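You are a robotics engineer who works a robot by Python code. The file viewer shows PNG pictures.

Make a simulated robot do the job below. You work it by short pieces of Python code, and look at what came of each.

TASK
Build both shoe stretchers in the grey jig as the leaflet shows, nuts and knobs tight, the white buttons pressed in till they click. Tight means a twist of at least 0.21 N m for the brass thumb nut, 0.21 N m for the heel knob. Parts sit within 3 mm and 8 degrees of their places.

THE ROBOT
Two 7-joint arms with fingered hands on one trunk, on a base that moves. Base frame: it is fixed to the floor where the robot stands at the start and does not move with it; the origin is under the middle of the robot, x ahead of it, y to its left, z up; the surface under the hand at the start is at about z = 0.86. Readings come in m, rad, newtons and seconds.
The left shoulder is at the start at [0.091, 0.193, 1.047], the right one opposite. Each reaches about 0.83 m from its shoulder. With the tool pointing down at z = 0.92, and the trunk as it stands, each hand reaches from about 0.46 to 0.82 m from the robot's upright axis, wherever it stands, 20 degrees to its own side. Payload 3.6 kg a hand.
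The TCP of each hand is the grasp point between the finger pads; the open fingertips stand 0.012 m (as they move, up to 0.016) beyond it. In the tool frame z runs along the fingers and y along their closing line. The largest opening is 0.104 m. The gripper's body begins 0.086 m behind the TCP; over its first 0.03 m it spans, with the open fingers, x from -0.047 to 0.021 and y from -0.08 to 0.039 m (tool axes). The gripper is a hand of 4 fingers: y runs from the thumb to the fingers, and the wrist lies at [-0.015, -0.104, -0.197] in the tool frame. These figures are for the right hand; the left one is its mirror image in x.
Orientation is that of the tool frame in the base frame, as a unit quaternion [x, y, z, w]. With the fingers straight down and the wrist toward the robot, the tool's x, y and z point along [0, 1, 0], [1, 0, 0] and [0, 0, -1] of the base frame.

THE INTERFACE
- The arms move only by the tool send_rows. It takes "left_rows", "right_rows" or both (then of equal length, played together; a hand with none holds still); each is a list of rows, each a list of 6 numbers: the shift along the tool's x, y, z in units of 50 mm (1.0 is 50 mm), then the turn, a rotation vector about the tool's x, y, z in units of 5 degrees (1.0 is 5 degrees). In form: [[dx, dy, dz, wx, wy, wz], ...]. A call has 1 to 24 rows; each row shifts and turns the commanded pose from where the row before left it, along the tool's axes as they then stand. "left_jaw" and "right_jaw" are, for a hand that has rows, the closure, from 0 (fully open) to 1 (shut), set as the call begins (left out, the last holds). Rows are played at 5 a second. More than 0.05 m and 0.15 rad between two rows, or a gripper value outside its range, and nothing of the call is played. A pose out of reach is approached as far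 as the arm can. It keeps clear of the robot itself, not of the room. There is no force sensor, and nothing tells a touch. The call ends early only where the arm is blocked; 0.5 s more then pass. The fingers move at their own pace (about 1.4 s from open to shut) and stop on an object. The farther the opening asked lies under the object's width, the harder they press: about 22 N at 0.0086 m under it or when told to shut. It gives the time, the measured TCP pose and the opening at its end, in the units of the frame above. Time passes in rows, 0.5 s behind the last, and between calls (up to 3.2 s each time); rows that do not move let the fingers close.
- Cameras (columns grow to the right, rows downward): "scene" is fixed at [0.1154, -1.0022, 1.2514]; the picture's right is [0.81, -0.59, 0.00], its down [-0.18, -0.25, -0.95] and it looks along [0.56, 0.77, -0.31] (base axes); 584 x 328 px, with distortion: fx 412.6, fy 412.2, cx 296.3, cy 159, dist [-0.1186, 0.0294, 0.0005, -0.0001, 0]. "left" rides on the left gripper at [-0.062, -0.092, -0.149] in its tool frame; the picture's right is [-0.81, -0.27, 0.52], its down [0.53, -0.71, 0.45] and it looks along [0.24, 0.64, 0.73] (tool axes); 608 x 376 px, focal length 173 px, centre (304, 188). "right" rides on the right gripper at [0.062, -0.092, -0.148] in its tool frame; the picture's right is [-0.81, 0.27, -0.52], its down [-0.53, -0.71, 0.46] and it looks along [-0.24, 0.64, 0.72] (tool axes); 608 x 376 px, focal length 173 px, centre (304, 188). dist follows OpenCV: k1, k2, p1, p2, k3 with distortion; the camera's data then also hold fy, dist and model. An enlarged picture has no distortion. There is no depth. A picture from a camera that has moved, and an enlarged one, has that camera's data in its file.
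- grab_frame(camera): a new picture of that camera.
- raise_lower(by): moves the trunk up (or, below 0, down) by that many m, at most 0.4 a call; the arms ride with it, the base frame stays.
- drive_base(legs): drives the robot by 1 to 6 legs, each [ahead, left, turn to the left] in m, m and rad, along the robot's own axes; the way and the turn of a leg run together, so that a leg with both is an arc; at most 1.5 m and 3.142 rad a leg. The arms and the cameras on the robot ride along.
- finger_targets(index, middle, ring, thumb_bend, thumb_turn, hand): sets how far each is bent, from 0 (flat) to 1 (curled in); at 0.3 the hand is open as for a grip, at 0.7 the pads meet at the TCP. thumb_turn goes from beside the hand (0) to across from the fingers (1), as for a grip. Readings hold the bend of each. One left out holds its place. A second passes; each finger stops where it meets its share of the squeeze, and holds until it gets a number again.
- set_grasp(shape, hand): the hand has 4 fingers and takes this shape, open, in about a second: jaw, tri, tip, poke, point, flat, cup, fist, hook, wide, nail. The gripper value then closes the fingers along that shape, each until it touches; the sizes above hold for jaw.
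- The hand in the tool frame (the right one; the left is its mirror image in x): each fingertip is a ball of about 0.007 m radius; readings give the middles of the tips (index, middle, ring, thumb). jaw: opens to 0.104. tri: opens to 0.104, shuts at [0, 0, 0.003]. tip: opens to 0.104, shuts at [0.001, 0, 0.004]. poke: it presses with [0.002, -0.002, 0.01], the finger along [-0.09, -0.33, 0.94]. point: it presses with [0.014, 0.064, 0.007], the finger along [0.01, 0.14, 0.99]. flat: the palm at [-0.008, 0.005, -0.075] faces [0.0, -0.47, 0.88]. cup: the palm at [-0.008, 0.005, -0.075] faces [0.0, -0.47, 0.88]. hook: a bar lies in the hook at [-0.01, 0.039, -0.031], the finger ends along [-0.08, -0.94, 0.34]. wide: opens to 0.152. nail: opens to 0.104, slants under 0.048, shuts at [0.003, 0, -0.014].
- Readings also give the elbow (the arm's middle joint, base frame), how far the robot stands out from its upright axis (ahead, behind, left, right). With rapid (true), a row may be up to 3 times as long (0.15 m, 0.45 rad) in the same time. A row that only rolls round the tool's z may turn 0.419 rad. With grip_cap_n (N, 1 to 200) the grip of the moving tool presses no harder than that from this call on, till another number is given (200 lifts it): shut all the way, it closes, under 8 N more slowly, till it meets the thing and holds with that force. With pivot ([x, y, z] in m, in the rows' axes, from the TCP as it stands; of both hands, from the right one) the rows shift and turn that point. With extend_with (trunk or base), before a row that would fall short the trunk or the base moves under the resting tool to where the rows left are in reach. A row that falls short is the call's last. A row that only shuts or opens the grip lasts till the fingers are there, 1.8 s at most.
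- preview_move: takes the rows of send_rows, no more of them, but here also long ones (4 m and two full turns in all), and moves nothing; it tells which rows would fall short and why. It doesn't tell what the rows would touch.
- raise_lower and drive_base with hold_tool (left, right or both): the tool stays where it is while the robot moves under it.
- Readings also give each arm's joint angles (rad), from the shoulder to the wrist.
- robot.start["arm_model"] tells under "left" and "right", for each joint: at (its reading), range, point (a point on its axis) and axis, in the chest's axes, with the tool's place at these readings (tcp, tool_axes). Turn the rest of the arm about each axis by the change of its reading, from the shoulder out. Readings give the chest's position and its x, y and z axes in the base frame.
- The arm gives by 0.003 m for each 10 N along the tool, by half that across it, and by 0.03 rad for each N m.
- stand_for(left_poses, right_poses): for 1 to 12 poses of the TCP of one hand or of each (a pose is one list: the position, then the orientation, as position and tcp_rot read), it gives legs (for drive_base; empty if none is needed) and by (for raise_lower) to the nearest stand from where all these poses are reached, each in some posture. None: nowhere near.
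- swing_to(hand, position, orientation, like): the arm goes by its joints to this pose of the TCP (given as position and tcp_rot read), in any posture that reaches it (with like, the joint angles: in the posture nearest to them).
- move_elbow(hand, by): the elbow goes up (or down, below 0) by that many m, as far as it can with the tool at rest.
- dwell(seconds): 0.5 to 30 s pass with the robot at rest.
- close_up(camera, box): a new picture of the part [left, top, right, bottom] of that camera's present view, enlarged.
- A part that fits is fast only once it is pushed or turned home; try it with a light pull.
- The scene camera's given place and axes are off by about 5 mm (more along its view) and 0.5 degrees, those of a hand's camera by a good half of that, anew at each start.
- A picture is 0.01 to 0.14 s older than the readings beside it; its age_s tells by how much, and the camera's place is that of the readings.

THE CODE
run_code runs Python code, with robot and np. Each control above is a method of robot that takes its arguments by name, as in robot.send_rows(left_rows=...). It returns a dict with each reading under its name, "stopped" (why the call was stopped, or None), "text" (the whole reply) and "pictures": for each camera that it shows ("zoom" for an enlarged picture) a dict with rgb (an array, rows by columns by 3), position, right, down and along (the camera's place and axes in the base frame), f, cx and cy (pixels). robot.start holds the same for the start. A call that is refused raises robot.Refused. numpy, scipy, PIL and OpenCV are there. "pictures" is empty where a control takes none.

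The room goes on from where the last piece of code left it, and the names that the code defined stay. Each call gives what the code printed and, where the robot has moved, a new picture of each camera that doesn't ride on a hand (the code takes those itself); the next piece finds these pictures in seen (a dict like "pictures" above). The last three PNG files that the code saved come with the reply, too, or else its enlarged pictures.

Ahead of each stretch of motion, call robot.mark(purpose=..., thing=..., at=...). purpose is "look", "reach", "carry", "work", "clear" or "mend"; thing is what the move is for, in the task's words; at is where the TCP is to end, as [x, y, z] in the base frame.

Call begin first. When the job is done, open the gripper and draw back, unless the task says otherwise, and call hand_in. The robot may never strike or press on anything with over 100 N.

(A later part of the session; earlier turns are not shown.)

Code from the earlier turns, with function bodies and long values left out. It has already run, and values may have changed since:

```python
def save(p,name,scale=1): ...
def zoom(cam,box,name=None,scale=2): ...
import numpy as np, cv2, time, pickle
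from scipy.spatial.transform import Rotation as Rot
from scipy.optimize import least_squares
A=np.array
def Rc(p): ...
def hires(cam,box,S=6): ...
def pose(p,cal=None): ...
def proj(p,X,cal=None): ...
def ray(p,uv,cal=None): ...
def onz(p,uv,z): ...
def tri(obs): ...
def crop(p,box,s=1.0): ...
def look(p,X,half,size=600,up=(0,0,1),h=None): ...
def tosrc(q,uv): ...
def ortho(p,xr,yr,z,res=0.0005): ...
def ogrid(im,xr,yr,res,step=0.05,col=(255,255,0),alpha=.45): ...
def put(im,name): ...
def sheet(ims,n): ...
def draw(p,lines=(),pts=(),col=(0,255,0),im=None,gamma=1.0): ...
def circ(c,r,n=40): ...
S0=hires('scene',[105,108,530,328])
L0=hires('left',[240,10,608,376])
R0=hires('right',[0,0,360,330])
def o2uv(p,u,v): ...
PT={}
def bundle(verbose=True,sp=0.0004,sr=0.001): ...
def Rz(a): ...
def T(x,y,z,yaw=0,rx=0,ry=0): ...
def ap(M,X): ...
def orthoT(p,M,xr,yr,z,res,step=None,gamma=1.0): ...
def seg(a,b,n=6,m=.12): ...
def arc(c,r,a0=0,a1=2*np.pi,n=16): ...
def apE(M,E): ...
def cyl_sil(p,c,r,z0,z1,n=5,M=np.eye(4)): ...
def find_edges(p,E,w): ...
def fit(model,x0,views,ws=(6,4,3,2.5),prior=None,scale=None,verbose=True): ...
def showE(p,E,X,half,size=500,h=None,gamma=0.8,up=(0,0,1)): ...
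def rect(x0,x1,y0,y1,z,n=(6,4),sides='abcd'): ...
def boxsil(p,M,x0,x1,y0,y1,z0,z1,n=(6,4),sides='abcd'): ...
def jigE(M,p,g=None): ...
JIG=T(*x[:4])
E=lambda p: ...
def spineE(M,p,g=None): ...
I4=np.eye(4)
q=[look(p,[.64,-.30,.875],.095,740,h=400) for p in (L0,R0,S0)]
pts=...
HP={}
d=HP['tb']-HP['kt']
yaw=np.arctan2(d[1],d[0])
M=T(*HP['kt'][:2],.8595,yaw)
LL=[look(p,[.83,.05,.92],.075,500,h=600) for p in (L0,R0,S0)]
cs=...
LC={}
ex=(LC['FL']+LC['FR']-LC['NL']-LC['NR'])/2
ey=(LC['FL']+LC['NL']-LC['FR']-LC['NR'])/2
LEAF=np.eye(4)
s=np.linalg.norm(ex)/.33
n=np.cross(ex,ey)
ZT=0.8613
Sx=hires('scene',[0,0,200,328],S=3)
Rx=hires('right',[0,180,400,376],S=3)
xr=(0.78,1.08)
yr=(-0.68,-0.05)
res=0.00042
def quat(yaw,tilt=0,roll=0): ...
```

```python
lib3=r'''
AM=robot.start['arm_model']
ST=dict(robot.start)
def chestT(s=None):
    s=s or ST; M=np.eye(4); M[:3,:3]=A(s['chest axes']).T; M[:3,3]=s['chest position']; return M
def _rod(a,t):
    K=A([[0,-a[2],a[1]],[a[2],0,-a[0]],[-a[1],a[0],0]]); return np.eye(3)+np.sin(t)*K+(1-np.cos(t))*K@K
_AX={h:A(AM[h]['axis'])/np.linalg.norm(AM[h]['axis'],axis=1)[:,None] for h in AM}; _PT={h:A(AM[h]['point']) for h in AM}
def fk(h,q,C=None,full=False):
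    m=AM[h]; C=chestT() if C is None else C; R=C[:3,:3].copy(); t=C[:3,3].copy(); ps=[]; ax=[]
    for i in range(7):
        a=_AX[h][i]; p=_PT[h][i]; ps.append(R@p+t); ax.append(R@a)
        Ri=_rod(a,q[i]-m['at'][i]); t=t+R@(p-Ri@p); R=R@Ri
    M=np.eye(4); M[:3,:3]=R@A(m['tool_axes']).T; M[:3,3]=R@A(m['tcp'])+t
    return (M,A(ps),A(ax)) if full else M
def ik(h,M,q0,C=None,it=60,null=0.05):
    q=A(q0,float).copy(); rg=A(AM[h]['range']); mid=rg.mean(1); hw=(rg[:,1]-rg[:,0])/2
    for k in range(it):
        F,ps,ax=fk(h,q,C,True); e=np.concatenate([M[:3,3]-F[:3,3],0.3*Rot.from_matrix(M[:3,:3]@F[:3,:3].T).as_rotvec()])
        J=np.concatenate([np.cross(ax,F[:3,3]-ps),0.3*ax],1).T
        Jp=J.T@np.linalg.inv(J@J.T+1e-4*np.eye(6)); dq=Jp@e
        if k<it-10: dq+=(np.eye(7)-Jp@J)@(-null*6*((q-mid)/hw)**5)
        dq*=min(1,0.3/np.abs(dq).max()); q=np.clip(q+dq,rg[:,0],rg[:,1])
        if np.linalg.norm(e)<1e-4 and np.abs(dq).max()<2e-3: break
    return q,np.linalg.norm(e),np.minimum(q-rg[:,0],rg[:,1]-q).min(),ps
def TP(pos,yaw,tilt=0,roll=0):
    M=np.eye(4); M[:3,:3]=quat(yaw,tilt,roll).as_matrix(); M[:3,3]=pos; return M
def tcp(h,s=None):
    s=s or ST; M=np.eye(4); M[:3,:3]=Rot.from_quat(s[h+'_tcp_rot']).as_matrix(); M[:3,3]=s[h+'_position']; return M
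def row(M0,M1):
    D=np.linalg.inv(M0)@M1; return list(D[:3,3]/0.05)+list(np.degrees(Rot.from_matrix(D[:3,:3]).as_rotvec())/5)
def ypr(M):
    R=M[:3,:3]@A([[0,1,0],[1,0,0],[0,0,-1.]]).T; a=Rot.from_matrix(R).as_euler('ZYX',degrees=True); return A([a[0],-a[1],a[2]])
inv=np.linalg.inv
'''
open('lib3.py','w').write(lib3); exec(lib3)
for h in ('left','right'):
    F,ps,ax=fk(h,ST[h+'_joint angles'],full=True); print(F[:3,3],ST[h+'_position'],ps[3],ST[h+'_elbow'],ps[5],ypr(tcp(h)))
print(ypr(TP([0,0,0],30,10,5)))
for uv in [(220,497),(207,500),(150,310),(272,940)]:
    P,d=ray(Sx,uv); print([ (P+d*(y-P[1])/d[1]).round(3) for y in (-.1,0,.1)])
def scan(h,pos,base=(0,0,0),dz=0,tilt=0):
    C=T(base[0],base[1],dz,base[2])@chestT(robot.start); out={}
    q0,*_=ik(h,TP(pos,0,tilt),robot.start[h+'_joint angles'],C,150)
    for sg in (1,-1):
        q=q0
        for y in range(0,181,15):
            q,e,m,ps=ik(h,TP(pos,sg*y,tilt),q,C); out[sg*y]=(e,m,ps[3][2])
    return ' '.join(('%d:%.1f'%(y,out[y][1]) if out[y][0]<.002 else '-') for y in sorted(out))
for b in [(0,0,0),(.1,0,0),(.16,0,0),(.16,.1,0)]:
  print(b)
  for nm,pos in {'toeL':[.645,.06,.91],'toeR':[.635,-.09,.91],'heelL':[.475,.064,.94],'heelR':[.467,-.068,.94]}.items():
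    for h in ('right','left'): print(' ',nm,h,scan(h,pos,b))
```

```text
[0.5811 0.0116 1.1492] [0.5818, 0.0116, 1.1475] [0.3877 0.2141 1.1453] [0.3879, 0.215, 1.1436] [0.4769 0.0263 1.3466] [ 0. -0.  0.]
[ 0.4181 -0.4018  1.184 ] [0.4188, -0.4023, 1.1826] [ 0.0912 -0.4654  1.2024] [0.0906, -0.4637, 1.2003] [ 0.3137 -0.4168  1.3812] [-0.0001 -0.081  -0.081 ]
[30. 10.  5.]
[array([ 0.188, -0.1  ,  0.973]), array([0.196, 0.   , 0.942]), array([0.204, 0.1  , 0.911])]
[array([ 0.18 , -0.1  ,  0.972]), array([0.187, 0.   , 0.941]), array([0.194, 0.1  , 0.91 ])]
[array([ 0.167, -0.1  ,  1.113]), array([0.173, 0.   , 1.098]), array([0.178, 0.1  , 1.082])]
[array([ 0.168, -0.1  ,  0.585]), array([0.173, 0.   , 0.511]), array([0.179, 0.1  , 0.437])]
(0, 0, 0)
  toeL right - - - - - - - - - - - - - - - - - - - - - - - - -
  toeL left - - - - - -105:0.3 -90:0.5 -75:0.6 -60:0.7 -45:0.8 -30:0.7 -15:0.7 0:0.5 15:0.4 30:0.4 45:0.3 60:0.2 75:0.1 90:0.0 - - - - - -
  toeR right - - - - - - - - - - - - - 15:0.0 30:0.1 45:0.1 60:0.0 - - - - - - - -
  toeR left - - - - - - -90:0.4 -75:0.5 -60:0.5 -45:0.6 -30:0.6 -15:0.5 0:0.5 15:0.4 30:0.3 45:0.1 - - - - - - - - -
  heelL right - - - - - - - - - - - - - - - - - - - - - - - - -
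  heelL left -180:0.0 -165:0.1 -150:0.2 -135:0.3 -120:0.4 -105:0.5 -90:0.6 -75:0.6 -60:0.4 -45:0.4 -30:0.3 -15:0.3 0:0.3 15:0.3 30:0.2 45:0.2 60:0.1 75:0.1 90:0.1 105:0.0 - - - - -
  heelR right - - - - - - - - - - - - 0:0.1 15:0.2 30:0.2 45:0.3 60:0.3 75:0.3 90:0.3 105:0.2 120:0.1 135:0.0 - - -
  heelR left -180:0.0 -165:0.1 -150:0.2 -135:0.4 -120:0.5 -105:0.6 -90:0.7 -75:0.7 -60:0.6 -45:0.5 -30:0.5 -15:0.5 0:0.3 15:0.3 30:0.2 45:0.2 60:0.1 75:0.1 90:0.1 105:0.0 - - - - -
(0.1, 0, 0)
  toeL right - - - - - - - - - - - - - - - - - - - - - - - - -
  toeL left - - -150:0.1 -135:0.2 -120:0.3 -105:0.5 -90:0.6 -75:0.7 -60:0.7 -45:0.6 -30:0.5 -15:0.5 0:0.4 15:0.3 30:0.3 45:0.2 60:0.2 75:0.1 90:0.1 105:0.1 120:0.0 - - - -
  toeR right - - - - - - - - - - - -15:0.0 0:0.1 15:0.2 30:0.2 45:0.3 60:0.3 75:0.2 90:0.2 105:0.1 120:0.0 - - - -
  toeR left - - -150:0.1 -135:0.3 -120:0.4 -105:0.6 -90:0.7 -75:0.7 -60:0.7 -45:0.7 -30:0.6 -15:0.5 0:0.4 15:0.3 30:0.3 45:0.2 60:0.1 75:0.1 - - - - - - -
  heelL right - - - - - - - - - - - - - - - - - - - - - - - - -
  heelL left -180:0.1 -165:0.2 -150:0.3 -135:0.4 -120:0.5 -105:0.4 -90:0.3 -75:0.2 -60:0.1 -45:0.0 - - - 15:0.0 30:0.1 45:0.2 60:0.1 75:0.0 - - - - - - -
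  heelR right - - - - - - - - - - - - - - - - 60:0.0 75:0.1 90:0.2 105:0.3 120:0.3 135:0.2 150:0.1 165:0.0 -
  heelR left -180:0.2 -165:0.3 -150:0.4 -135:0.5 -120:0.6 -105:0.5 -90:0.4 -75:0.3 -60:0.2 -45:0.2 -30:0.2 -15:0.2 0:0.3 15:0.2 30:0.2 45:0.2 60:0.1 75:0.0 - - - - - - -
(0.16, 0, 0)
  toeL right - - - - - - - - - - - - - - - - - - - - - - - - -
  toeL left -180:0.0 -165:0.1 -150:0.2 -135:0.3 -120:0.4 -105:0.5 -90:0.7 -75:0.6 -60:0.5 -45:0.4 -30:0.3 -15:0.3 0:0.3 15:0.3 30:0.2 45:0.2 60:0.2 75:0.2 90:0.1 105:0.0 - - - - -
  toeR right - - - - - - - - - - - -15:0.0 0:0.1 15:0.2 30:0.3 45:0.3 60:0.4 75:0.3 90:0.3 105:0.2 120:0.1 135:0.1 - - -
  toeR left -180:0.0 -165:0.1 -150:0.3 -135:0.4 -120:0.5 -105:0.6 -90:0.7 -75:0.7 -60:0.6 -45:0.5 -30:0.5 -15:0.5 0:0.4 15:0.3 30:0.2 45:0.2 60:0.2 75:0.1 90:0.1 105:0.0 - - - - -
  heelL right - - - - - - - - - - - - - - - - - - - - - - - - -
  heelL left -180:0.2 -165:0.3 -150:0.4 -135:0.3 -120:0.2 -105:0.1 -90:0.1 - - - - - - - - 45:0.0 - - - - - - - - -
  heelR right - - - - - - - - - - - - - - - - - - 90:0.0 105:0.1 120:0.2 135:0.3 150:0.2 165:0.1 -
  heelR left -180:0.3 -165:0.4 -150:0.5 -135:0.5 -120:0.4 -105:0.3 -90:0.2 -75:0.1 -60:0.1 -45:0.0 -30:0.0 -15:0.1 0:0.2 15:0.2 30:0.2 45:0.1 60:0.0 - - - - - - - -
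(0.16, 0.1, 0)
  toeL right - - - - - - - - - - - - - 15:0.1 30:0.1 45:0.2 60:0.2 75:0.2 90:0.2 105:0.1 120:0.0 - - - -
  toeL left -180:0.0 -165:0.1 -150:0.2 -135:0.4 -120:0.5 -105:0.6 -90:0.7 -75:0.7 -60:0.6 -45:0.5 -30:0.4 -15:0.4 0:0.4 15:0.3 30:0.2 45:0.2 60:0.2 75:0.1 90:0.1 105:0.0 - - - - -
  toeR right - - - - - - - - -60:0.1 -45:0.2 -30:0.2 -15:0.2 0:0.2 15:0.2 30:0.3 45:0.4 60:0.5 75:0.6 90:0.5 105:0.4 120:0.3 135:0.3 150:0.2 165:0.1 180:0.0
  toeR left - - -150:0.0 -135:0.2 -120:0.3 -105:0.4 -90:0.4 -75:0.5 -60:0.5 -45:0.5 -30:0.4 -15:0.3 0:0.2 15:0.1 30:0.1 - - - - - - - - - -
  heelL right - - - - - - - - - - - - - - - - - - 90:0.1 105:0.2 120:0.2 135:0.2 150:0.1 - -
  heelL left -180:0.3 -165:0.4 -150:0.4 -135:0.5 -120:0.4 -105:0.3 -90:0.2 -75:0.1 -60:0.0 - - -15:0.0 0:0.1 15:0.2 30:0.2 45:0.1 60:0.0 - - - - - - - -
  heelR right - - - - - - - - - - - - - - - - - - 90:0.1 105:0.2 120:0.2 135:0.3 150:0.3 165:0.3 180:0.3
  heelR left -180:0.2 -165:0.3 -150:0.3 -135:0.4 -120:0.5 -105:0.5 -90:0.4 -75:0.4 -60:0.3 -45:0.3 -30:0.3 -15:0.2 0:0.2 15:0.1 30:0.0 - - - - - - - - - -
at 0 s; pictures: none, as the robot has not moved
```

```python
rng=np.random.default_rng(0)
def iks(h,M,C=None,n=24):
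    rg=A(AM[h]['range']); out=[]
    for i in range(n):
        q,e,m,ps=ik(h,M,rng.uniform(rg[:,0]*.8,rg[:,1]*.8),C,120)
        if e<.001 and not any(np.abs(q-o[0]).max()<.35 for o in out): out.append((q,m,ps[3]))
    return sorted(out,key=lambda o:-o[1])
for h,pos,y in [('right',[.645,.06,.91],87),('right',[.635,-.09,.91],-93),('right',[.635,-.09,.91],87),('right',[.64,-.3,.885],-9),('left',[.55,.2,.885],-93),('left',[.635,-.09,.91],-93)]:
    print(h,pos,y)
    for q,m,el in iks(h,TP(pos,y)): print('   ',q.round(2),round(m,2),el.round(2))
for h,pos,y in [('right',[.645,.06,.91],87),('right',[.635,-.09,.91],-93),('right',[.635,-.09,.91],87),('right',[.64,-.3,.885],-9),('left',[.55,.2,.885],-93),('left',[.635,-.09,.91],-93)]:
    o=robot.preview_move(**{h+'_rows':[row(tcp(h),TP(pos,y))]}); print(h,pos,y,o['text'])
print(o.keys())
```

```text
right [0.645, 0.06, 0.91] 87
    [ 2.23  0.06 -1.37  0.67 -1.19  1.33  2.2 ] 0.46 [ 0.4  -0.18  1.07]
    [ 2.12  0.01 -1.    0.67  1.58 -1.46 -0.91] 0.42 [ 0.4  -0.17  1.04]
right [0.635, -0.09, 0.91] -93
    [ 2.46 -0.03 -1.98  0.78 -1.56  1.93 -0.85] 0.08 [ 0.39 -0.16  1.12]
    [ 2.43 -0.01 -1.9   0.78  1.5  -1.97  2.29] 0.04 [ 0.4  -0.16  1.11]
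right [0.635, -0.09, 0.91] 87
    [ 2.22  0.47 -1.39  0.98 -1.11  1.39  2.13] 0.62 [ 0.38 -0.31  1.06]
    [ 2.09  0.43 -1.11  0.98  1.8  -1.51 -0.97] 0.5 [ 0.38 -0.3   1.03]
right [0.64, -0.3, 0.885] -9
    [ 2.22  1.   -1.5   1.61 -2.02  1.21 -2.3 ] 0.7 [ 0.28 -0.44  1.06]
    [ 1.95  0.96 -1.13  1.61  1.   -1.35  0.76] 0.66 [ 0.29 -0.43  1.01]
    [ 1.6   0.75 -0.53  1.61  0.72 -1.61  0.53] 0.4 [ 0.3  -0.39  0.94]
    [-0.42  2.23  0.9   1.61  1.36 -0.9   0.96] 0.33 [ 0.28 -0.42  1.14]
    [-0.34  2.28  0.78  1.61 -1.73  0.83 -2.17] 0.29 [ 0.28 -0.42  1.16]
    [ 1.47  0.35 -0.02  1.61  0.26 -1.82  0.14] 0.19 [ 0.33 -0.3   0.88]
left [0.55, 0.2, 0.885] -93
    [ 2.15  0.9  -1.4   1.42 -1.04  1.41  2.03] 0.6 [0.31 0.42 1.04]
    [ 1.95  0.85 -1.08  1.42  1.94 -1.54 -1.05] 0.46 [0.31 0.41 1.01]
    [-0.7   2.25  1.29  1.42  2.34 -1.26 -1.24] 0.31 [0.3  0.42 1.09]
    [-0.48  2.33  0.92  1.42 -0.55  1.15  1.76] 0.24 [0.3  0.4  1.14]
    [ 2.64 -0.34  2.18  1.42  1.44  1.76  0.63] 0.06 [0.37 0.11 1.16]
left [0.635, -0.09, 0.91] -93
    [ 2.25 -0.07 -1.4   0.51 -1.13  1.38  2.07] 0.34 [0.4  0.14 1.07]
    [ 2.17 -0.09 -1.05  0.51  1.66 -1.47 -1.04] 0.31 [0.4  0.14 1.06]
right [0.645, 0.06, 0.91] 87 right hand would fall short: row 1 (row 1: joint 2 at its end (1 is at the shoulder); short by 0.131 m and 0.349 rad; another posture of the arm reaches the last pose; with extend_with the robot looks for a place from which the rows are in reach)
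right fingertips at the last pose, as now bent (base frame): [[0.642, 0.119, 0.909], [0.659, 0.119, 0.908], [0.676, 0.118, 0.912], [0.642, 0.002, 0.91]]
right [0.635, -0.09, 0.91] -93 right hand would fall short: row 1 (row 1: joint 2, 6 at its end (1 is at the shoulder); short by 0.148 m and 0.506 rad; the last pose is in reach with the trunk moved by 0.05 m; with extend_with the robot looks for a place from which the rows are in reach)
right fingertips at the last pose, as now bent (base frame): [[0.638, -0.147, 0.908], [0.621, -0.147, 0.907], [0.604, -0.147, 0.911], [0.638, -0.03, 0.909]]
right [0.635, -0.09, 0.91] 87 right hand would fall short: row 1 (row 1: joint 2 at its end (1 is at the shoulder); short by 0.026 m and 0.087 rad; another posture of the arm reaches the last pose; with extend_with the robot looks for a place from which the rows are in reach)
right fingertips at the last pose, as now bent (base frame): [[0.632, -0.031, 0.908], [0.649, -0.031, 0.908], [0.666, -0.032, 0.912], [0.632, -0.148, 0.909]]
right [0.64, -0.3, 0.885] -9 every row is in reach
right fingertips at the last pose, as now bent (base frame): [[0.698, -0.302, 0.883], [0.697, -0.319, 0.882], [0.694, -0.336, 0.886], [0.582, -0.29, 0.884]]
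left [0.55, 0.2, 0.885] -93 every row is in reach
left fingertips at the last pose, as now bent (base frame): [[0.54, 0.142, 0.883], [0.557, 0.14, 0.882], [0.574, 0.138, 0.886], [0.552, 0.259, 0.884]]
left [0.635, -0.09, 0.91] -93 every row is in reach
left fingertips at the last pose, as now bent (base frame): [[0.626, -0.148, 0.908], [0.643, -0.15, 0.907], [0.659, -0.151, 0.911], [0.638, -0.031, 0.909]]
dict_keys(['stopped', 'text', 'every row is in reach', 'left fingertips at the last pose, as now bent (base frame)', 'pictures'])
at 0 s; pictures: scene
```

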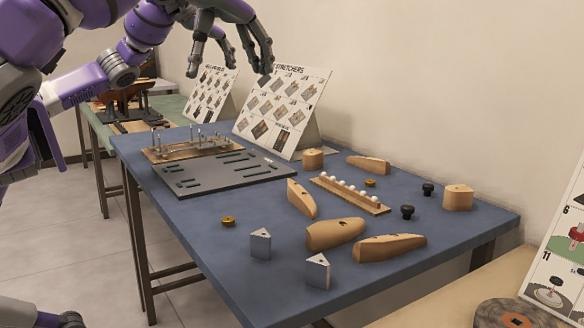

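```python
lib4=r'''
from scipy.spatial import ConvexHull
def sil_assoc(p,Vw,step=7,extra=(),mask=None):
    uv=proj(p,Vw); hv=ConvexHull(uv).vertices; out=[]
    prs=list(zip(hv,np.roll(hv,-1)))+list(extra)
    for i,j in prs:
        L=np.linalg.norm(uv[i]-uv[j]); n=int(L/step+.6)
        for t in (np.arange(n)+.5)/max(n,1): out.append((i,j,t))
    a=A(out)
    if mask is not None:
        X=assocE(Vw,a)[:,:3]; a=a[mask(p,X)]
    return a
def assocE(Vw,a):
    i,j,t=a[:,0].astype(int),a[:,1].astype(int),a[:,2:]; d=Vw[j]-Vw[i]
    return np.concatenate([Vw[i]+t*d,d/(np.linalg.norm(d,axis=1)[:,None]+1e-12)],1)
def fitV(verts,x0,views,ws=(8,5,3,2.5),prior=None,extra=None,more=None,mask=None,verbose=True,step=7):
    """verts(x)->list of vertex arrays (world); views: list of (p,[indices of the bodies])"""
    x=A(x0,float); x00=x.copy()
    for w in ws:
        Vs=verts(x); AS=[[(b,sil_assoc(p,Vs[b],step*p.get('ws',1),extra(p,b,x) if extra else (),mask)) for b in bs] for p,bs in views]
        def Es(x):
            Vs=verts(x); return [np.concatenate([assocE(Vs[b],a) for b,a in As]+([more(p,b,x) for b,a in As] if more else [])) for (p,_),As in zip(views,AS)]
        D=[find_edges(p,E,w*p.get('ws',1)) for (p,_),E in zip(views,Es(x))]
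        def f(x):
            r=[(((proj(p,E[:,:3])-q)*n).sum(1))[ok]/0.5/p.get('ws',1) for (p,_),E,(q,n,ok) in zip(views,Es(x),D)]
            if prior is not None: r.append((x-x00)/A(prior))
            return np.concatenate(r)
        s=least_squares(f,x,loss='cauchy',f_scale=max(1.5,w/2),x_scale='jac',max_nfev=25); x=s.x
    sd=np.sqrt(np.diag(np.linalg.pinv(s.jac.T@s.jac)))
    if verbose: print('fit',x,'\n sd(e-3)',(sd*1000).round(2),'med px',round(float(np.median(np.abs(s.fun))*.5),2),'n',[int(d[2].sum()) for d in D])
    return x,Es(x)
NA=9
def halfV(g,side=1):
    """half frame: x from the rear end, y=0 inner face, z=0 sole"""
    xs=g[0:7]; W=g[7:14]; H=g[14:21]; n,xk,yk=g[21:24]; o=[]
    th=np.linspace(0,np.pi/2,NA)
    for k in range(7):
        y0=max(0,yk*(1-xs[k]/xk)) if k<2 else 0
        a0=np.arccos(np.clip((y0/W[k])**(n/2),0,1)); t=th*a0/(np.pi/2)
        o.append(np.stack([xs[k]+0*t,W[k]*np.abs(np.cos(t))**(2/n),H[k]*np.abs(np.sin(t))**(2/n)],1))
    o.append([[0,yk,0],[xk,0,0],[xk,0,np.interp(xk,xs,H)],[xs[6],0,0]])
    return np.concatenate(o)*A([1,side,1])
def half_extra(p,M,side):
    P=ap(inv(M),pose(p)[0])*A([1,side,1]); e=[]; top=lambda k:k*NA+NA-1; B=7*NA
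    if P[1]<-0.01: e+=[(B+2,top(2)),(top(2),top(3)),(top(3),top(4)),(top(4),top(5))]
    if -.37*P[0]-.93*P[1]+.014>0.02: e+=[(top(0),B+2)]
    if P[0]<-.01:
        e+=[(k,k+1) for k in range(NA-1)]
        if -.37*P[0]-.93*P[1]+.014>0.02: e+=[(top(0),B)]
    return e
'''
open('lib4.py','w').write(lib4); exec(lib4)
HG=A([0,.022,.048,.085,.118,.140,.152, .036,.0395,.0405,.037,.028,.016,.004, .043,.0405,.0375,.032,.026,.019,.008, 2.8,.038,.0148])
def hpose(kink,yaw): 
    yaw=np.radians(yaw); return [kink[0]-.038*np.cos(yaw),kink[1]-.038*np.sin(yaw),yaw]
X0={'A':hpose([.625,-.2732],-99.3),'D':hpose([.926,-.2475],87)}
put(np.concatenate([orthoT(p,I4,(.42,.74),(-.64,-.42),ZT,0.0004,0.02) for p in (R0,S0)],1),'a.png')
```

```text
at 0 s; pictures: a.png
```

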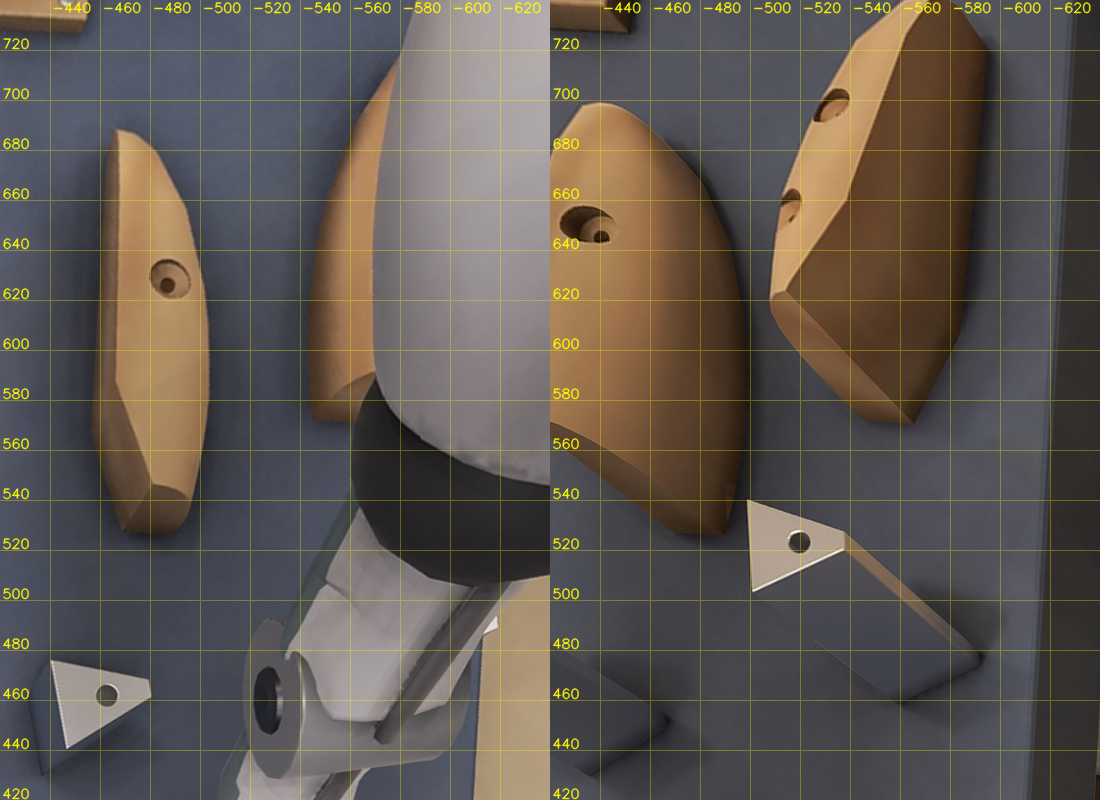

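```python
X0['B']=hpose([.607,-.5845],-5); X0['C']=hpose([.565,-.4565],-2.5)
SIDE={'A':1,'B':1,'C':-1,'D':-1}; names='ABCD'
def hM(x,b): return T(x[3*b],x[3*b+1],x[12],x[3*b+2])
verts=lambda x:[ap(hM(x,b),halfV(x[13:],SIDE[names[b]])) for b in range(4)]
x0=np.concatenate([X0[k] for k in names]+[[ZT],HG])
pr=[.01,.01,.1]*4+[.002]+[1e-6,.004,.004,.006,.006,.004,.002]+[.002]*14+[.5,.002,.002]
views=[(L0,[0,3]),(R0,[0,2,3]),(S0,[0,1,2,3])]
x,Es=fitV(verts,x0,views,ws=(10,7,5,3,2.5),prior=pr,extra=lambda p,b,x:half_extra(p,hM(x,b),SIDE[names[b]]))
HG=x[13:]; HALF={k:hM(x,b) for b,k in enumerate(names)}; ZT=x[12]
ims=[]
for (p,bs),E in zip(views,Es):
    for b in bs: ims.append(showE(p,E,ap(hM(x,b),[.075,.015*SIDE[names[b]],.018]),.09,500,h=330))
put(sheet(ims,3),'a.png')
```

```text
fit [ 0.6312 -0.2355 -1.73    0.5689 -0.5806 -0.0938  0.528  -0.4539 -0.0602  0.9239 -0.2856  1.5096  0.8613 -0.      0.0215  0.0451  0.0813  0.117   0.1414
  0.1521  0.036   0.0398  0.042   0.0401  0.0311  0.0182  0.0058  0.0421  0.04    0.0376  0.0316  0.0261  0.0197  0.0114  3.3543  0.0382  0.0151] 
 sd(e-3) [ 0.04  0.03  0.39  0.04  0.06  0.6   0.04  0.05  0.61  0.06  0.04  0.68  0.02  0.    1.18  0.58  0.6   0.29  0.19  0.07  0.06  0.18  0.07  0.12  0.13  0.14
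  0.22  0.05  0.13  0.09  0.11  0.07  0.08  0.19 12.65  0.12  0.05] med px 0.15 n [470, 422, 665]
at 0 s; pictures: a.png
```

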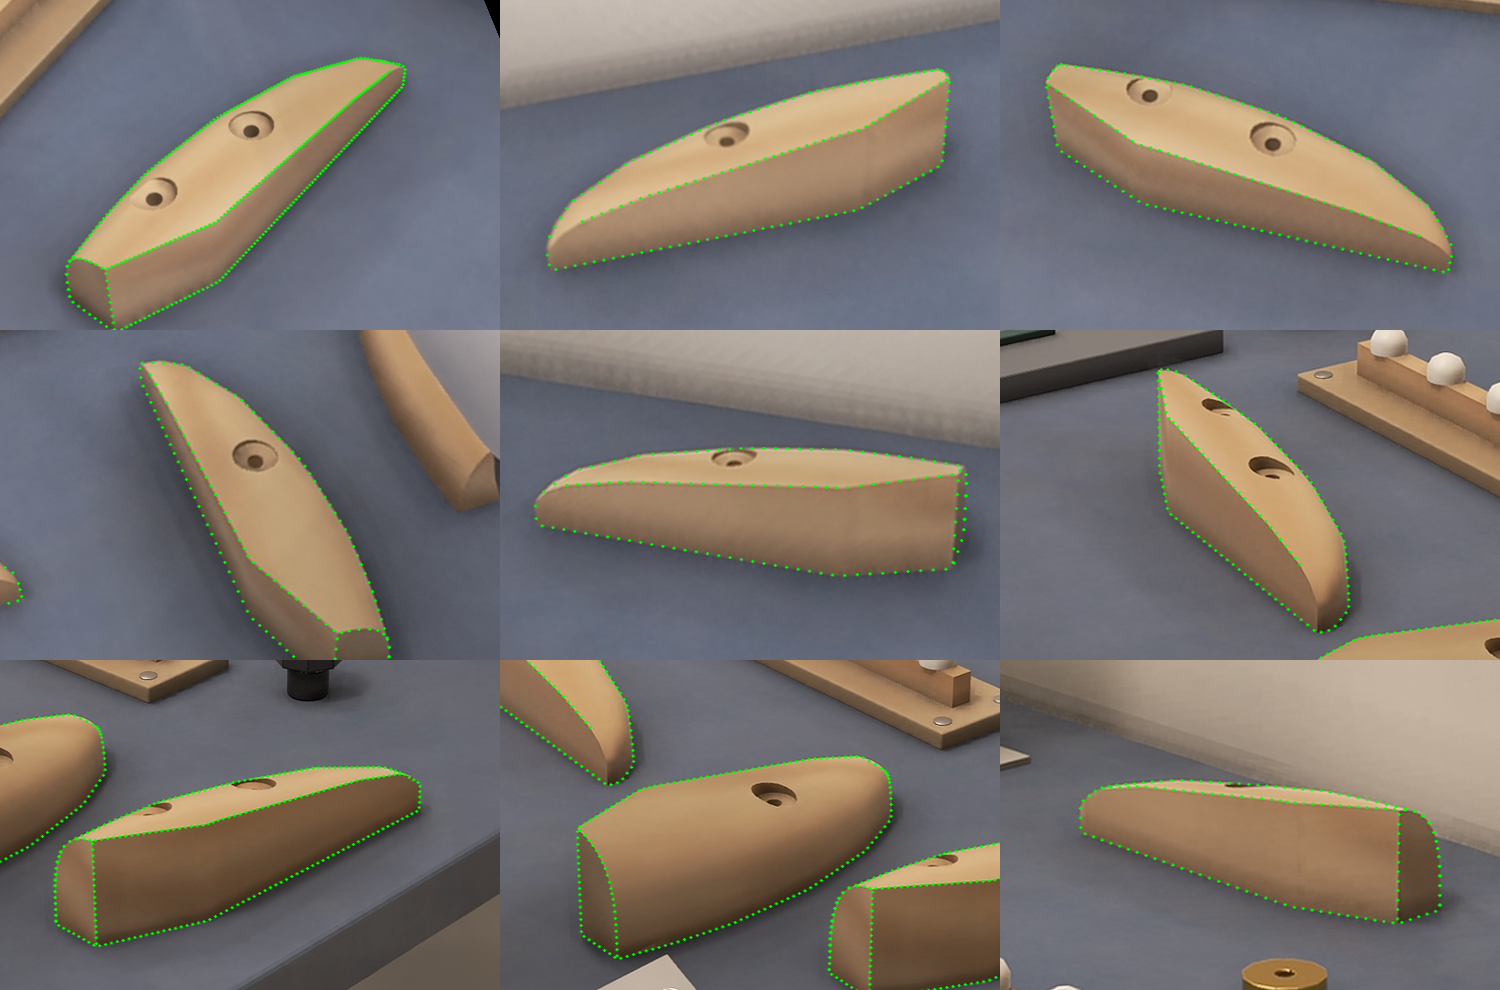

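```python
lib5=r'''
def prism(P2,z0,z1): 
    P2=A(P2,float); return np.concatenate([np.c_[P2,np.full(len(P2),z0)],np.c_[P2,np.full(len(P2),z1)]])
def ngon(r,n,a0=0): t=a0+np.arange(n)*2*np.pi/n; return np.c_[r*np.cos(t),r*np.sin(t)]
def wedgeV(g): xb,wb,xf,wf,h,rh=g; return prism([[xb,-wb],[xf,-wf],[xf,wf],[xb,wb]],0,h)
def heelV(g):
    xf,wf,w,xc,xr,h,rh=g; t=np.linspace(np.pi/2,1.5*np.pi,13)
    return prism([[xf,-wf],[xf,wf]]+list(np.c_[xc+(xc-xr)*np.cos(t),w*np.sin(t)]),0,h)
def topring(n): return [(n+i,n+(i+1)%n) for i in range(n)]
def nutV(g): r,z0,z1,rh=g; return prism(ngon(r,12),z0,z1)
def knobV(g):
    r,z0,z1,r2,z2=g[:5]; return np.concatenate([prism(ngon(r,8),z0,z1),np.c_[ngon(r2,16),np.full(16,z2)]])
def btnV(g):
    r,h1,h2=g; o=[prism(ngon(r,16),0,h1)]
    for a in (20,40,60,80): o.append(np.c_[ngon(r*np.cos(np.radians(a)),16),np.full(16,h1+(h2-h1)*np.sin(np.radians(a)))])
    return np.concatenate(o)
'''
open('lib5.py','w').write(lib5); exec(lib5)
def fitset(Vf,g0,pg,poses,views,extra=None,more=None,ws=(8,5,3,2.5),z=None,half=.04,mask=None):
    n=len(poses); z=ZT if z is None else z
    M=lambda x,b:T(x[3*b],x[3*b+1],x[3*n],x[3*b+2])
    x,Es=fitV(lambda x:[ap(M(x,b),Vf(x[3*n+1:])) for b in range(n)],np.concatenate(list(poses)+[[z],g0]),views,ws=ws,prior=[.01,.01,.3]*n+[1e-5 if z==ZT else .003]+list(pg),extra=(lambda p,b,x:extra) if extra else None,more=(lambda p,b,x:more(p,M(x,b),x[3*n+1:])) if more else None,mask=mask,step=5)
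    ims=[showE(p,E,ap(M(x,b),Vf(x[3*n+1:]).mean(0)),half,250,gamma=.6) for (p,bs),E in zip(views,Es) for b in bs]
    return [M(x,b) for b in range(n)],x[3*n+1:],ims
w2=onz(S0,proj(S0,[.5235,-.52,ZT]),.9074)
WED,WG,i1=fitset(wedgeV,[-.017,.0165,.016,.003,.046,.004],[.003]*6,[[*PT['w1'][:2],np.radians(-79)],[*w2[:2],np.radians(-86)]],[(R0,[0]),(S0,[0,1])],extra=topring(4),more=lambda p,M,g:apE(M,arc([0,0,g[4]],g[5])))
HEEL,EG,i2=fitset(heelV,[.03,.021,.022,-.004,-.026,.0477,.0037],[.003]*7,[[*PT['heel1'][:2],np.radians(14)],[*PT['heel2'][:2],np.radians(-29)]],[(L0,[0,1]),(R0,[0]),(S0,[0,1])],extra=topring(15),more=lambda p,M,g:apE(M,arc([0,0,g[5]],g[6])),half=.05)
NUT,NG,i3=fitset(nutV,[.014,.004,.0142,.0033],[.002]*4,[[*PT['nut1'][:2],0],[*PT['nut2'][:2],0]],[(L0,[1]),(R0,[0,1]),(S0,[0,1])],extra=topring(12),more=lambda p,M,g:apE(M,arc([0,0,g[2]],g[3])),half=.022,ws=(5,3,2.5))
put(sheet(i1+i2+i3,6),'a.png')
k1=tri([(L0,proj(L0,[.7945,-.524,ZT])),(S0,proj(S0,[.828,-.458,ZT]))]); k2=tri([(L0,proj(L0,[.948,-.471,ZT])),(S0,proj(S0,[.982,-.402,ZT]))]); print(k1,k2)
put(sheet([draw(look(p,X,.028,360),gamma=.45) for X in (k1[0]-[0,0,.012],k2[0]-[0,0,.012]) for p in (L0,S0)]+[look(p,X,.02,360) for X in ([.765,-.235,.885],[.755,-.42,.885]) for p in (R0,S0)],4),'b.png')
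```

```text
fit [ 0.4485 -0.4509 -1.3953  0.4752 -0.5763 -1.5121  0.8613 -0.0178  0.0164  0.0159  0.0032  0.0458  0.0037] 
 sd(e-3) [0.02 0.05 1.7  0.03 0.06 1.78 0.01 0.05 0.03 0.07 0.04 0.03 0.03] med px 0.25 n [143, 381]
fit [ 0.8092 -0.1226  0.2565  0.9108 -0.5265 -0.5003  0.862   0.0309  0.0217  0.0219 -0.0034 -0.027   0.0469  0.0036] 
 sd(e-3) [0.06 0.03 1.43 0.06 0.04 1.3  0.05 0.07 0.03 0.03 0.18 0.08 0.05 0.04] med px 0.21 n [420, 162, 373]
fit [ 0.453  -0.3044  0.1902  0.8489 -0.3171  0.028   0.8613  0.0138  0.004   0.014   0.003 ] 
 sd(e-3) [ 0.03  0.05 11.66  0.05  0.04 16.11  0.01  0.02  0.05  0.03  0.04] med px 0.34 n [96, 180, 182]
(array([ 0.7769, -0.4961,  0.8881]), array([1.1669, 1.1669])) (array([ 0.9195, -0.4448,  0.8889]), array([0.5366, 0.5366]))
at 0 s; pictures: a.png, b.png
```

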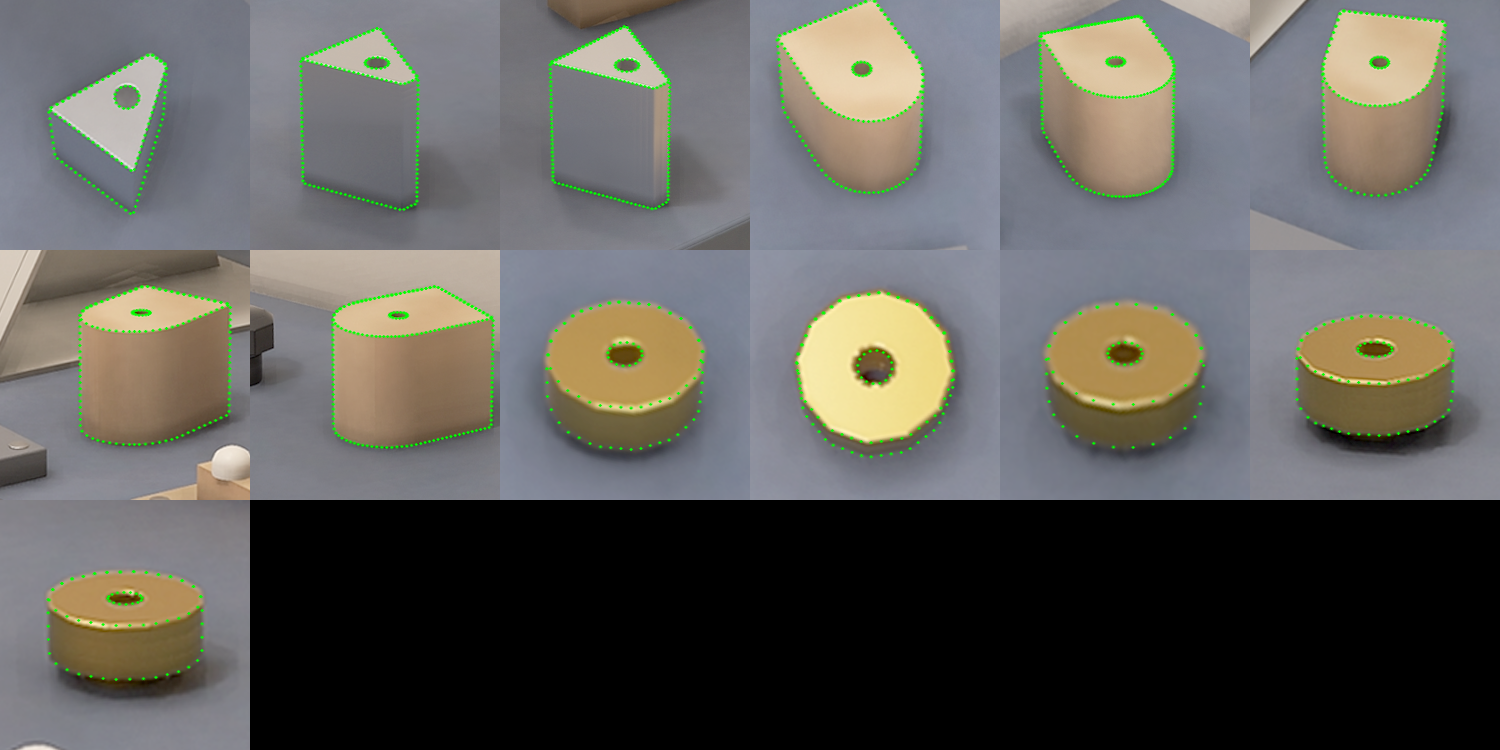

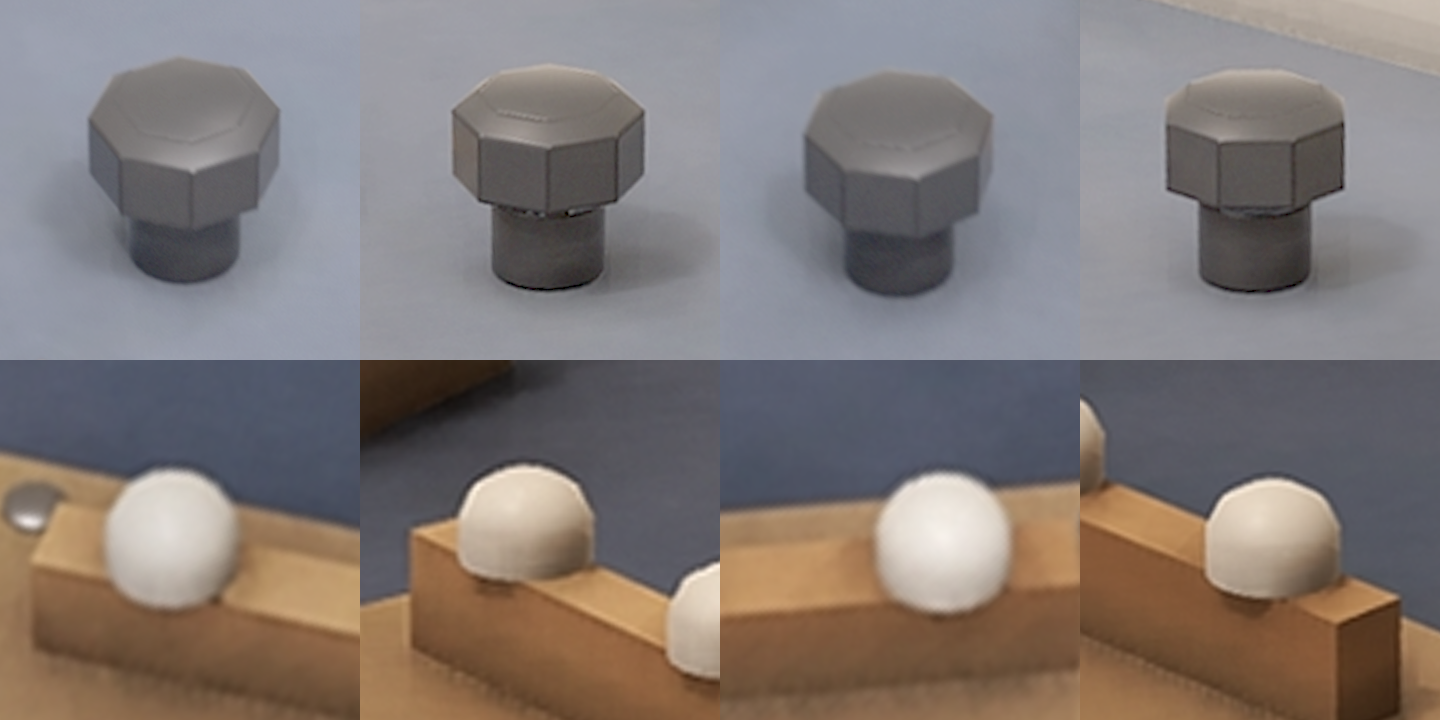

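```python
for p in (L0,R0,S0): p['sm']=cv2.GaussianBlur((255*(p['rgb']/255.)**.6).astype(np.float32),(0,0),.8)
def hubE(p,M,g):
    P=ap(inv(M),pose(p)[0]); a=np.arctan2(P[1],P[0])
    o=[apE(M,arc([0,0,0],g[5],a-1.3,a+1.3,9)),cyl_sil(p,(0,0),g[5],.001,.005,3,M)]
    for v in ngon(g[0],8):
        if v@P[:2]/g[0]/np.linalg.norm(P[:2])>.5: o.append(apE(M,seg([*v,g[1]],[*v,g[2]],1)[:0]))
    return np.concatenate(o)
def kmask(p,X):
    out=[]
    for x in X:
        c=min((k1[0],k2[0]),key=lambda k:np.linalg.norm(k[:2]-x[:2])); u=proj(p,x); ub=proj(p,[c[0],c[1],ZT]); ut=proj(p,[c[0],c[1],ZT+.02]); d=(ub-ut)/np.linalg.norm(ub-ut)
        out.append(not((u-ut)@d>0 and abs(np.cross(d,u-ut))<.0095*p['f']/np.linalg.norm(pose(p)[0]-x)))
    return A(out)
aS=lambda k:np.arctan2(*(pose(S0)[0]-k[0])[1::-1])
KNOB,KG,i1=fitset(knobV,[.0148,.014,.025,.009,.029,.0087],[.002]*6,[[*k1[0][:2],aS(k1)],[*k2[0][:2],aS(k2)+np.radians(22.5)]],[(L0,[0,1]),(R0,[1]),(S0,[0,1])],more=hubE,half=.025,mask=kmask,ws=(6,4,3,2.5))
b0=tri([(R0,proj(R0,[0.98-278*.0007,.42-921*.0007,.86])),(L0,proj(L0,[0.98-278*.0007,.42-954*.0007,.86]))]);print(b0)
b5=tri([(R0,proj(R0,[0.98-294*.0007,.42-1211*.0007,.86])),(L0,proj(L0,[0.98-294*.0007,.42-1244*.0007,.86]))]);print(b5)
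BTN,BG,i2=fitset(btnV,[.0072,.005,.011],[.002]*3,[[*(b0[0]+(b5[0]-b0[0])*k/5)[:2],0] for k in range(6)],[(p,list(range(6))) for p in (L0,R0,S0)],z=.8805,half=.015,ws=(5,3,2.5))
put(sheet(i1+i2[::3],6),'a.png')
for p in (L0,R0,S0): p.pop('sm')
```

```text
fit [ 0.777  -0.4975 -2.4925  0.919  -0.4441 -2.1208  0.8613  0.0148  0.0159  0.0266  0.0113  0.0287  0.0087] 
 sd(e-3) [0.03 0.03 9.37 0.05 0.04 9.51 0.01 0.03 0.06 0.06 0.29 0.17 0.03] med px 0.2 n [140, 38, 102]
(array([ 0.7615, -0.2325,  0.8891]), array([3.4071, 3.4071]))
(array([ 0.7537, -0.4242,  0.8859]), array([3.0761, 3.0761]))
fit [ 0.7632 -0.2347 -0.3195  0.761  -0.2726  0.1312  0.7588 -0.3106  0.0883  0.7566 -0.3485 -0.003   0.7544 -0.3865 -0.0306  0.7522 -0.4244 -0.0861  0.8832
  0.0075  0.0046  0.0105] 
 sd(e-3) [ 0.05  0.05 57.63  0.05  0.05 48.08  0.05  0.05 54.39  0.05  0.05 54.02  0.04  0.05 59.37  0.04  0.04 47.98  0.04  0.02  0.14  0.06] med px 0.22 n [192, 124, 161]
at 0 s; pictures: a.png
```

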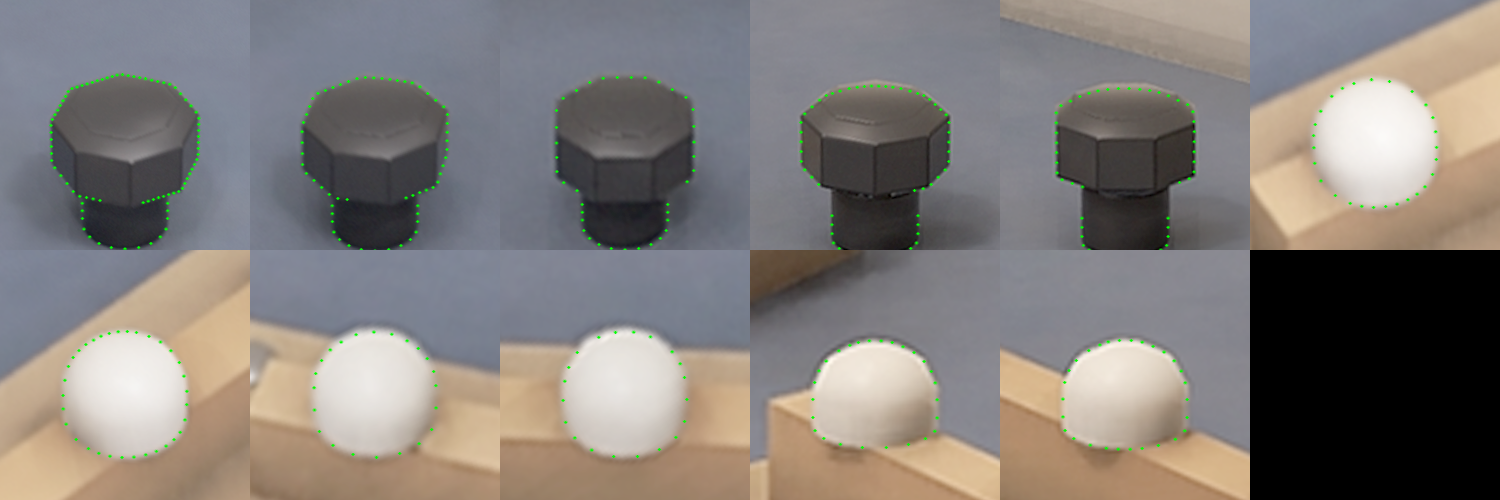

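```python
ZP=JIG[2,3]+.005
SLOT={'L':JIG@T(-.0012,.066,.005),'R':JIG@T(-.0012,-.066,.005)}
P3=lambda M,x:list(ap(M,x))
TASK=[('A pick','right',P3(HALF['A'],[.06,.02,.025]),-9,0),('B pick','right',P3(HALF['B'],[.06,.02,.025]),85,0),
('LhL','right',P3(SLOT['L'],[.06,.02,.025]),87,0),('LhR','right',P3(SLOT['R'],[.06,.02,.025]),87,0),
('C pick-','right',P3(HALF['C'],[.06,-.02,.025]),-93,-10),('C pick+','right',P3(HALF['C'],[.06,-.02,.025]),87,10),('D pick','right',P3(HALF['D'],[.06,-.02,.025]),-3,-10),('D pickL','left',P3(HALF['D'],[.06,-.02,.025]),-3,-10),
('RhL-','right',P3(SLOT['L'],[.06,-.02,.035]),-93,-10),('RhR-','right',P3(SLOT['R'],[.06,-.02,.035]),-93,-10),('RhL-left','left',P3(SLOT['L'],[.06,-.02,.035]),-93,-10),
('w1','right',P3(WED[0],[0,0,.04]),-80,0),('w2','right',P3(WED[1],[0,0,.04]),-87,0),('w1s','right',P3(WED[0],[0,0,.04]),10,0),('w2s','right',P3(WED[1],[0,0,.04]),3,0),
('wL','right',P3(SLOT['L'],[.013,0,.1]),-3,0),('wR','right',P3(SLOT['R'],[.013,0,.1]),-3,0),('wLs','right',P3(SLOT['L'],[.013,0,.1]),87,0),
('n1','right',P3(NUT[0],[0,0,.01]),60,0),('n2','right',P3(NUT[1],[0,0,.01]),20,0),
('h1','right',P3(HEEL[0],[0,0,.035]),105,0),('h2','right',P3(HEEL[1],[0,0,.035]),61,0),('h2l','right',P3(HEEL[1],[0,0,.035]),-29,0),('k1','right',P3(KNOB[0],[0,0,.02]),0,0),('k2','right',P3(KNOB[1],[0,0,.02]),-10,0),
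('hL','right',P3(SLOT['L'],[-.115,0,.05]),87,0),('hR','right',P3(SLOT['R'],[-.115,0,.05]),87,0),('hL0','right',P3(SLOT['L'],[-.115,0,.07]),0,0),('hR0','right',P3(SLOT['R'],[-.115,0,.07]),0,0),
('b0','right',P3(BTN[0],[0,0,.0]),0,0),('b5','right',P3(BTN[5],[0,0,.0]),0,0)]
QG=A([2.0,.7,-1.1,1.2,1.2,-1.5,0.2])
C0=chestT(robot.start)
def marg(h,M,b,dz=0):
    C=T(b[0],b[1],dz,b[2])@C0; best=None
    for q0 in (QG,QG+[0,0,0,0,0,0,1.5],QG-[0,0,0,0,0,0,1.5]):
        q,e,m,ps=ik(h,M,q0,C,80)
        if e<.002 and q[5]<0 and (best is None or m>best[0]): best=(m,q,ps)
    return best
bases=[(0,0,0),(.1,0,0),(.15,0,0),(.2,0,0),(.2,-.1,0),(.2,-.2,0),(.2,.1,0),(.2,0,-.3),(.15,.05,-.3),(.2,-.2,.3),(.2,-.3,.5)]
print(' '*9,*['%13s'%(','.join('%g'%a for a in b)) for b in bases])
for nm,h,pos,y,tl in TASK:
    o=[marg(h,TP(pos,y,tl),b) for b in bases]; print('%-9s'%nm,*['%13s'%('-' if a is None else '%.2f j%d'%(a[0],1+np.minimum(a[1]-A(AM[h]['range'])[:,0],A(AM[h]['range'])[:,1]-a[1]).argmin())) for a in o])
```

```text
0,0,0       0.1,0,0      0.15,0,0       0.2,0,0    0.2,-0.1,0    0.2,-0.2,0     0.2,0.1,0    0.2,0,-0.3 0.15,0.05,-0.3  0.2,-0.2,0.3  0.2,-0.3,0.5
A pick          0.69 j6       0.46 j4       0.27 j4       0.10 j4       0.02 j4       0.09 j4       0.30 j4       0.29 j4       0.55 j4             -             -
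B pick                -             -             -       0.00 j6       0.25 j6       0.46 j6             -             -             -       0.53 j6       0.35 j2
LhL             0.35 j2       0.68 j6       0.71 j6       0.65 j4       0.52 j2       0.21 j2       0.53 j4       0.41 j2       0.45 j2       0.64 j2       0.62 j2
LhR             0.50 j6       0.61 j6       0.65 j6       0.48 j4       0.57 j4       0.62 j2       0.50 j4       0.65 j6       0.58 j6       0.49 j4       0.57 j4
C pick-         0.22 j6       0.11 j6       0.07 j6       0.29 j6             -       0.00 j6       0.61 j6       0.13 j6       0.21 j6       0.00 j4             -
C pick+               -       0.05 j6       0.13 j6       0.21 j6       0.44 j5       0.52 j5             -       0.16 j6             -       0.46 j4       0.19 j4
D pick                -             -             -       0.55 j4       0.54 j4             -             -             -             -       0.56 j6       0.51 j6
D pickL               -             -             -             -             -             -             -             -             -             -             -
RhL-                  -       0.13 j6       0.12 j7             -       0.01 j7             -       0.00 j7       0.04 j2       0.13 j2             -             -
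RhR-            0.12 j6       0.17 j6       0.14 j7       0.00 j7             -             -       0.10 j6       0.18 j7       0.21 j6       0.04 j6       0.02 j6
RhL-left        0.40 j6       0.51 j6       0.54 j6       0.57 j6       0.52 j6       0.44 j6       0.60 j6       0.36 j4       0.56 j6       0.44 j6       0.33 j6
w1              0.04 j6       0.14 j4       0.00 j4             -             -             -       0.18 j4             -       0.09 j6             -             -
w2              0.21 j6       0.55 j2       0.44 j4       0.33 j4       0.02 j4             -       0.45 j2       0.18 j6       0.26 j6             -             -
w1s             0.59 j4       0.35 j4       0.27 j4       0.13 j2             -             -       0.25 j2       0.22 j4       0.49 j4             -             -
w2s             0.92 j2       0.60 j2       0.46 j2       0.33 j2       0.21 j2             -       0.53 j2       0.69 j4       0.86 j6             -             -
wL              0.41 j6       0.33 j6       0.30 j6       0.27 j6       0.27 j6             -       0.14 j4       0.32 j2       0.38 j6       0.22 j6       0.20 j6
wR              0.42 j6       0.33 j6       0.21 j4       0.06 j4       0.26 j6       0.27 j6             -       0.28 j4       0.39 j4       0.19 j6       0.17 j6
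wLs             0.52 j6       0.59 j6       0.62 j6       0.51 j4       0.56 j2       0.26 j2       0.41 j4       0.48 j2       0.55 j2       0.64 j2       0.62 j2
n1              0.56 j4       0.24 j4       0.11 j4       0.01 j4             -             -       0.35 j4       0.09 j4       0.36 j4             -             -
n2                    -       0.54 j4       0.83 j6       0.84 j6       0.82 j6       0.78 j6       0.80 j6       0.83 j6             -       0.68 j4       0.58 j4
h1                    -             -             -       0.33 j6       0.40 j6       0.38 j2       0.22 j6             -             -       0.51 j6       0.57 j6
h2                    -             -             -             -             -             -             -             -             -       0.41 j6       0.60 j6
h2l                   -             -             -       0.29 j4       0.72 j6       0.62 j6             -             -             -       0.59 j6       0.48 j6
k1                    -       0.72 j4       0.84 j6       0.88 j6       0.82 j4       0.63 j4       0.79 j6       0.82 j6             -       0.48 j4       0.27 j4
k2                    -             -             -       0.72 j4       0.79 j6       0.72 j6             -             -             -       0.70 j6       0.61 j6
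hL              0.68 j6       0.37 j4       0.20 j4       0.06 j4       0.32 j4       0.21 j2             -       0.27 j4       0.36 j4       0.43 j4       0.48 j2
hR              0.60 j4       0.20 j4       0.02 j4             -             -       0.21 j4             -       0.07 j4       0.24 j4             -       0.16 j4
hL0             0.35 j6       0.28 j4       0.18 j4       0.11 j4       0.12 j2             -             -       0.20 j2       0.21 j4       0.12 j2       0.06 j2
hR0             0.25 j4             -             -             -       0.00 j4       0.19 j2             -             -             -       0.18 j1       0.20 j6
b0              0.80 j4       0.72 j6       0.68 j6       0.51 j4       0.51 j4       0.48 j6       0.63 j4       0.67 j6       0.75 j6       0.35 j4       0.31 j6
b5                    -       0.83 j6       0.84 j6       0.79 j4       0.57 j4       0.46 j4       0.89 j6       0.80 j6       0.82 j6       0.28 j4       0.13 j4
at 0 s; pictures: none, as the robot has not moved
```

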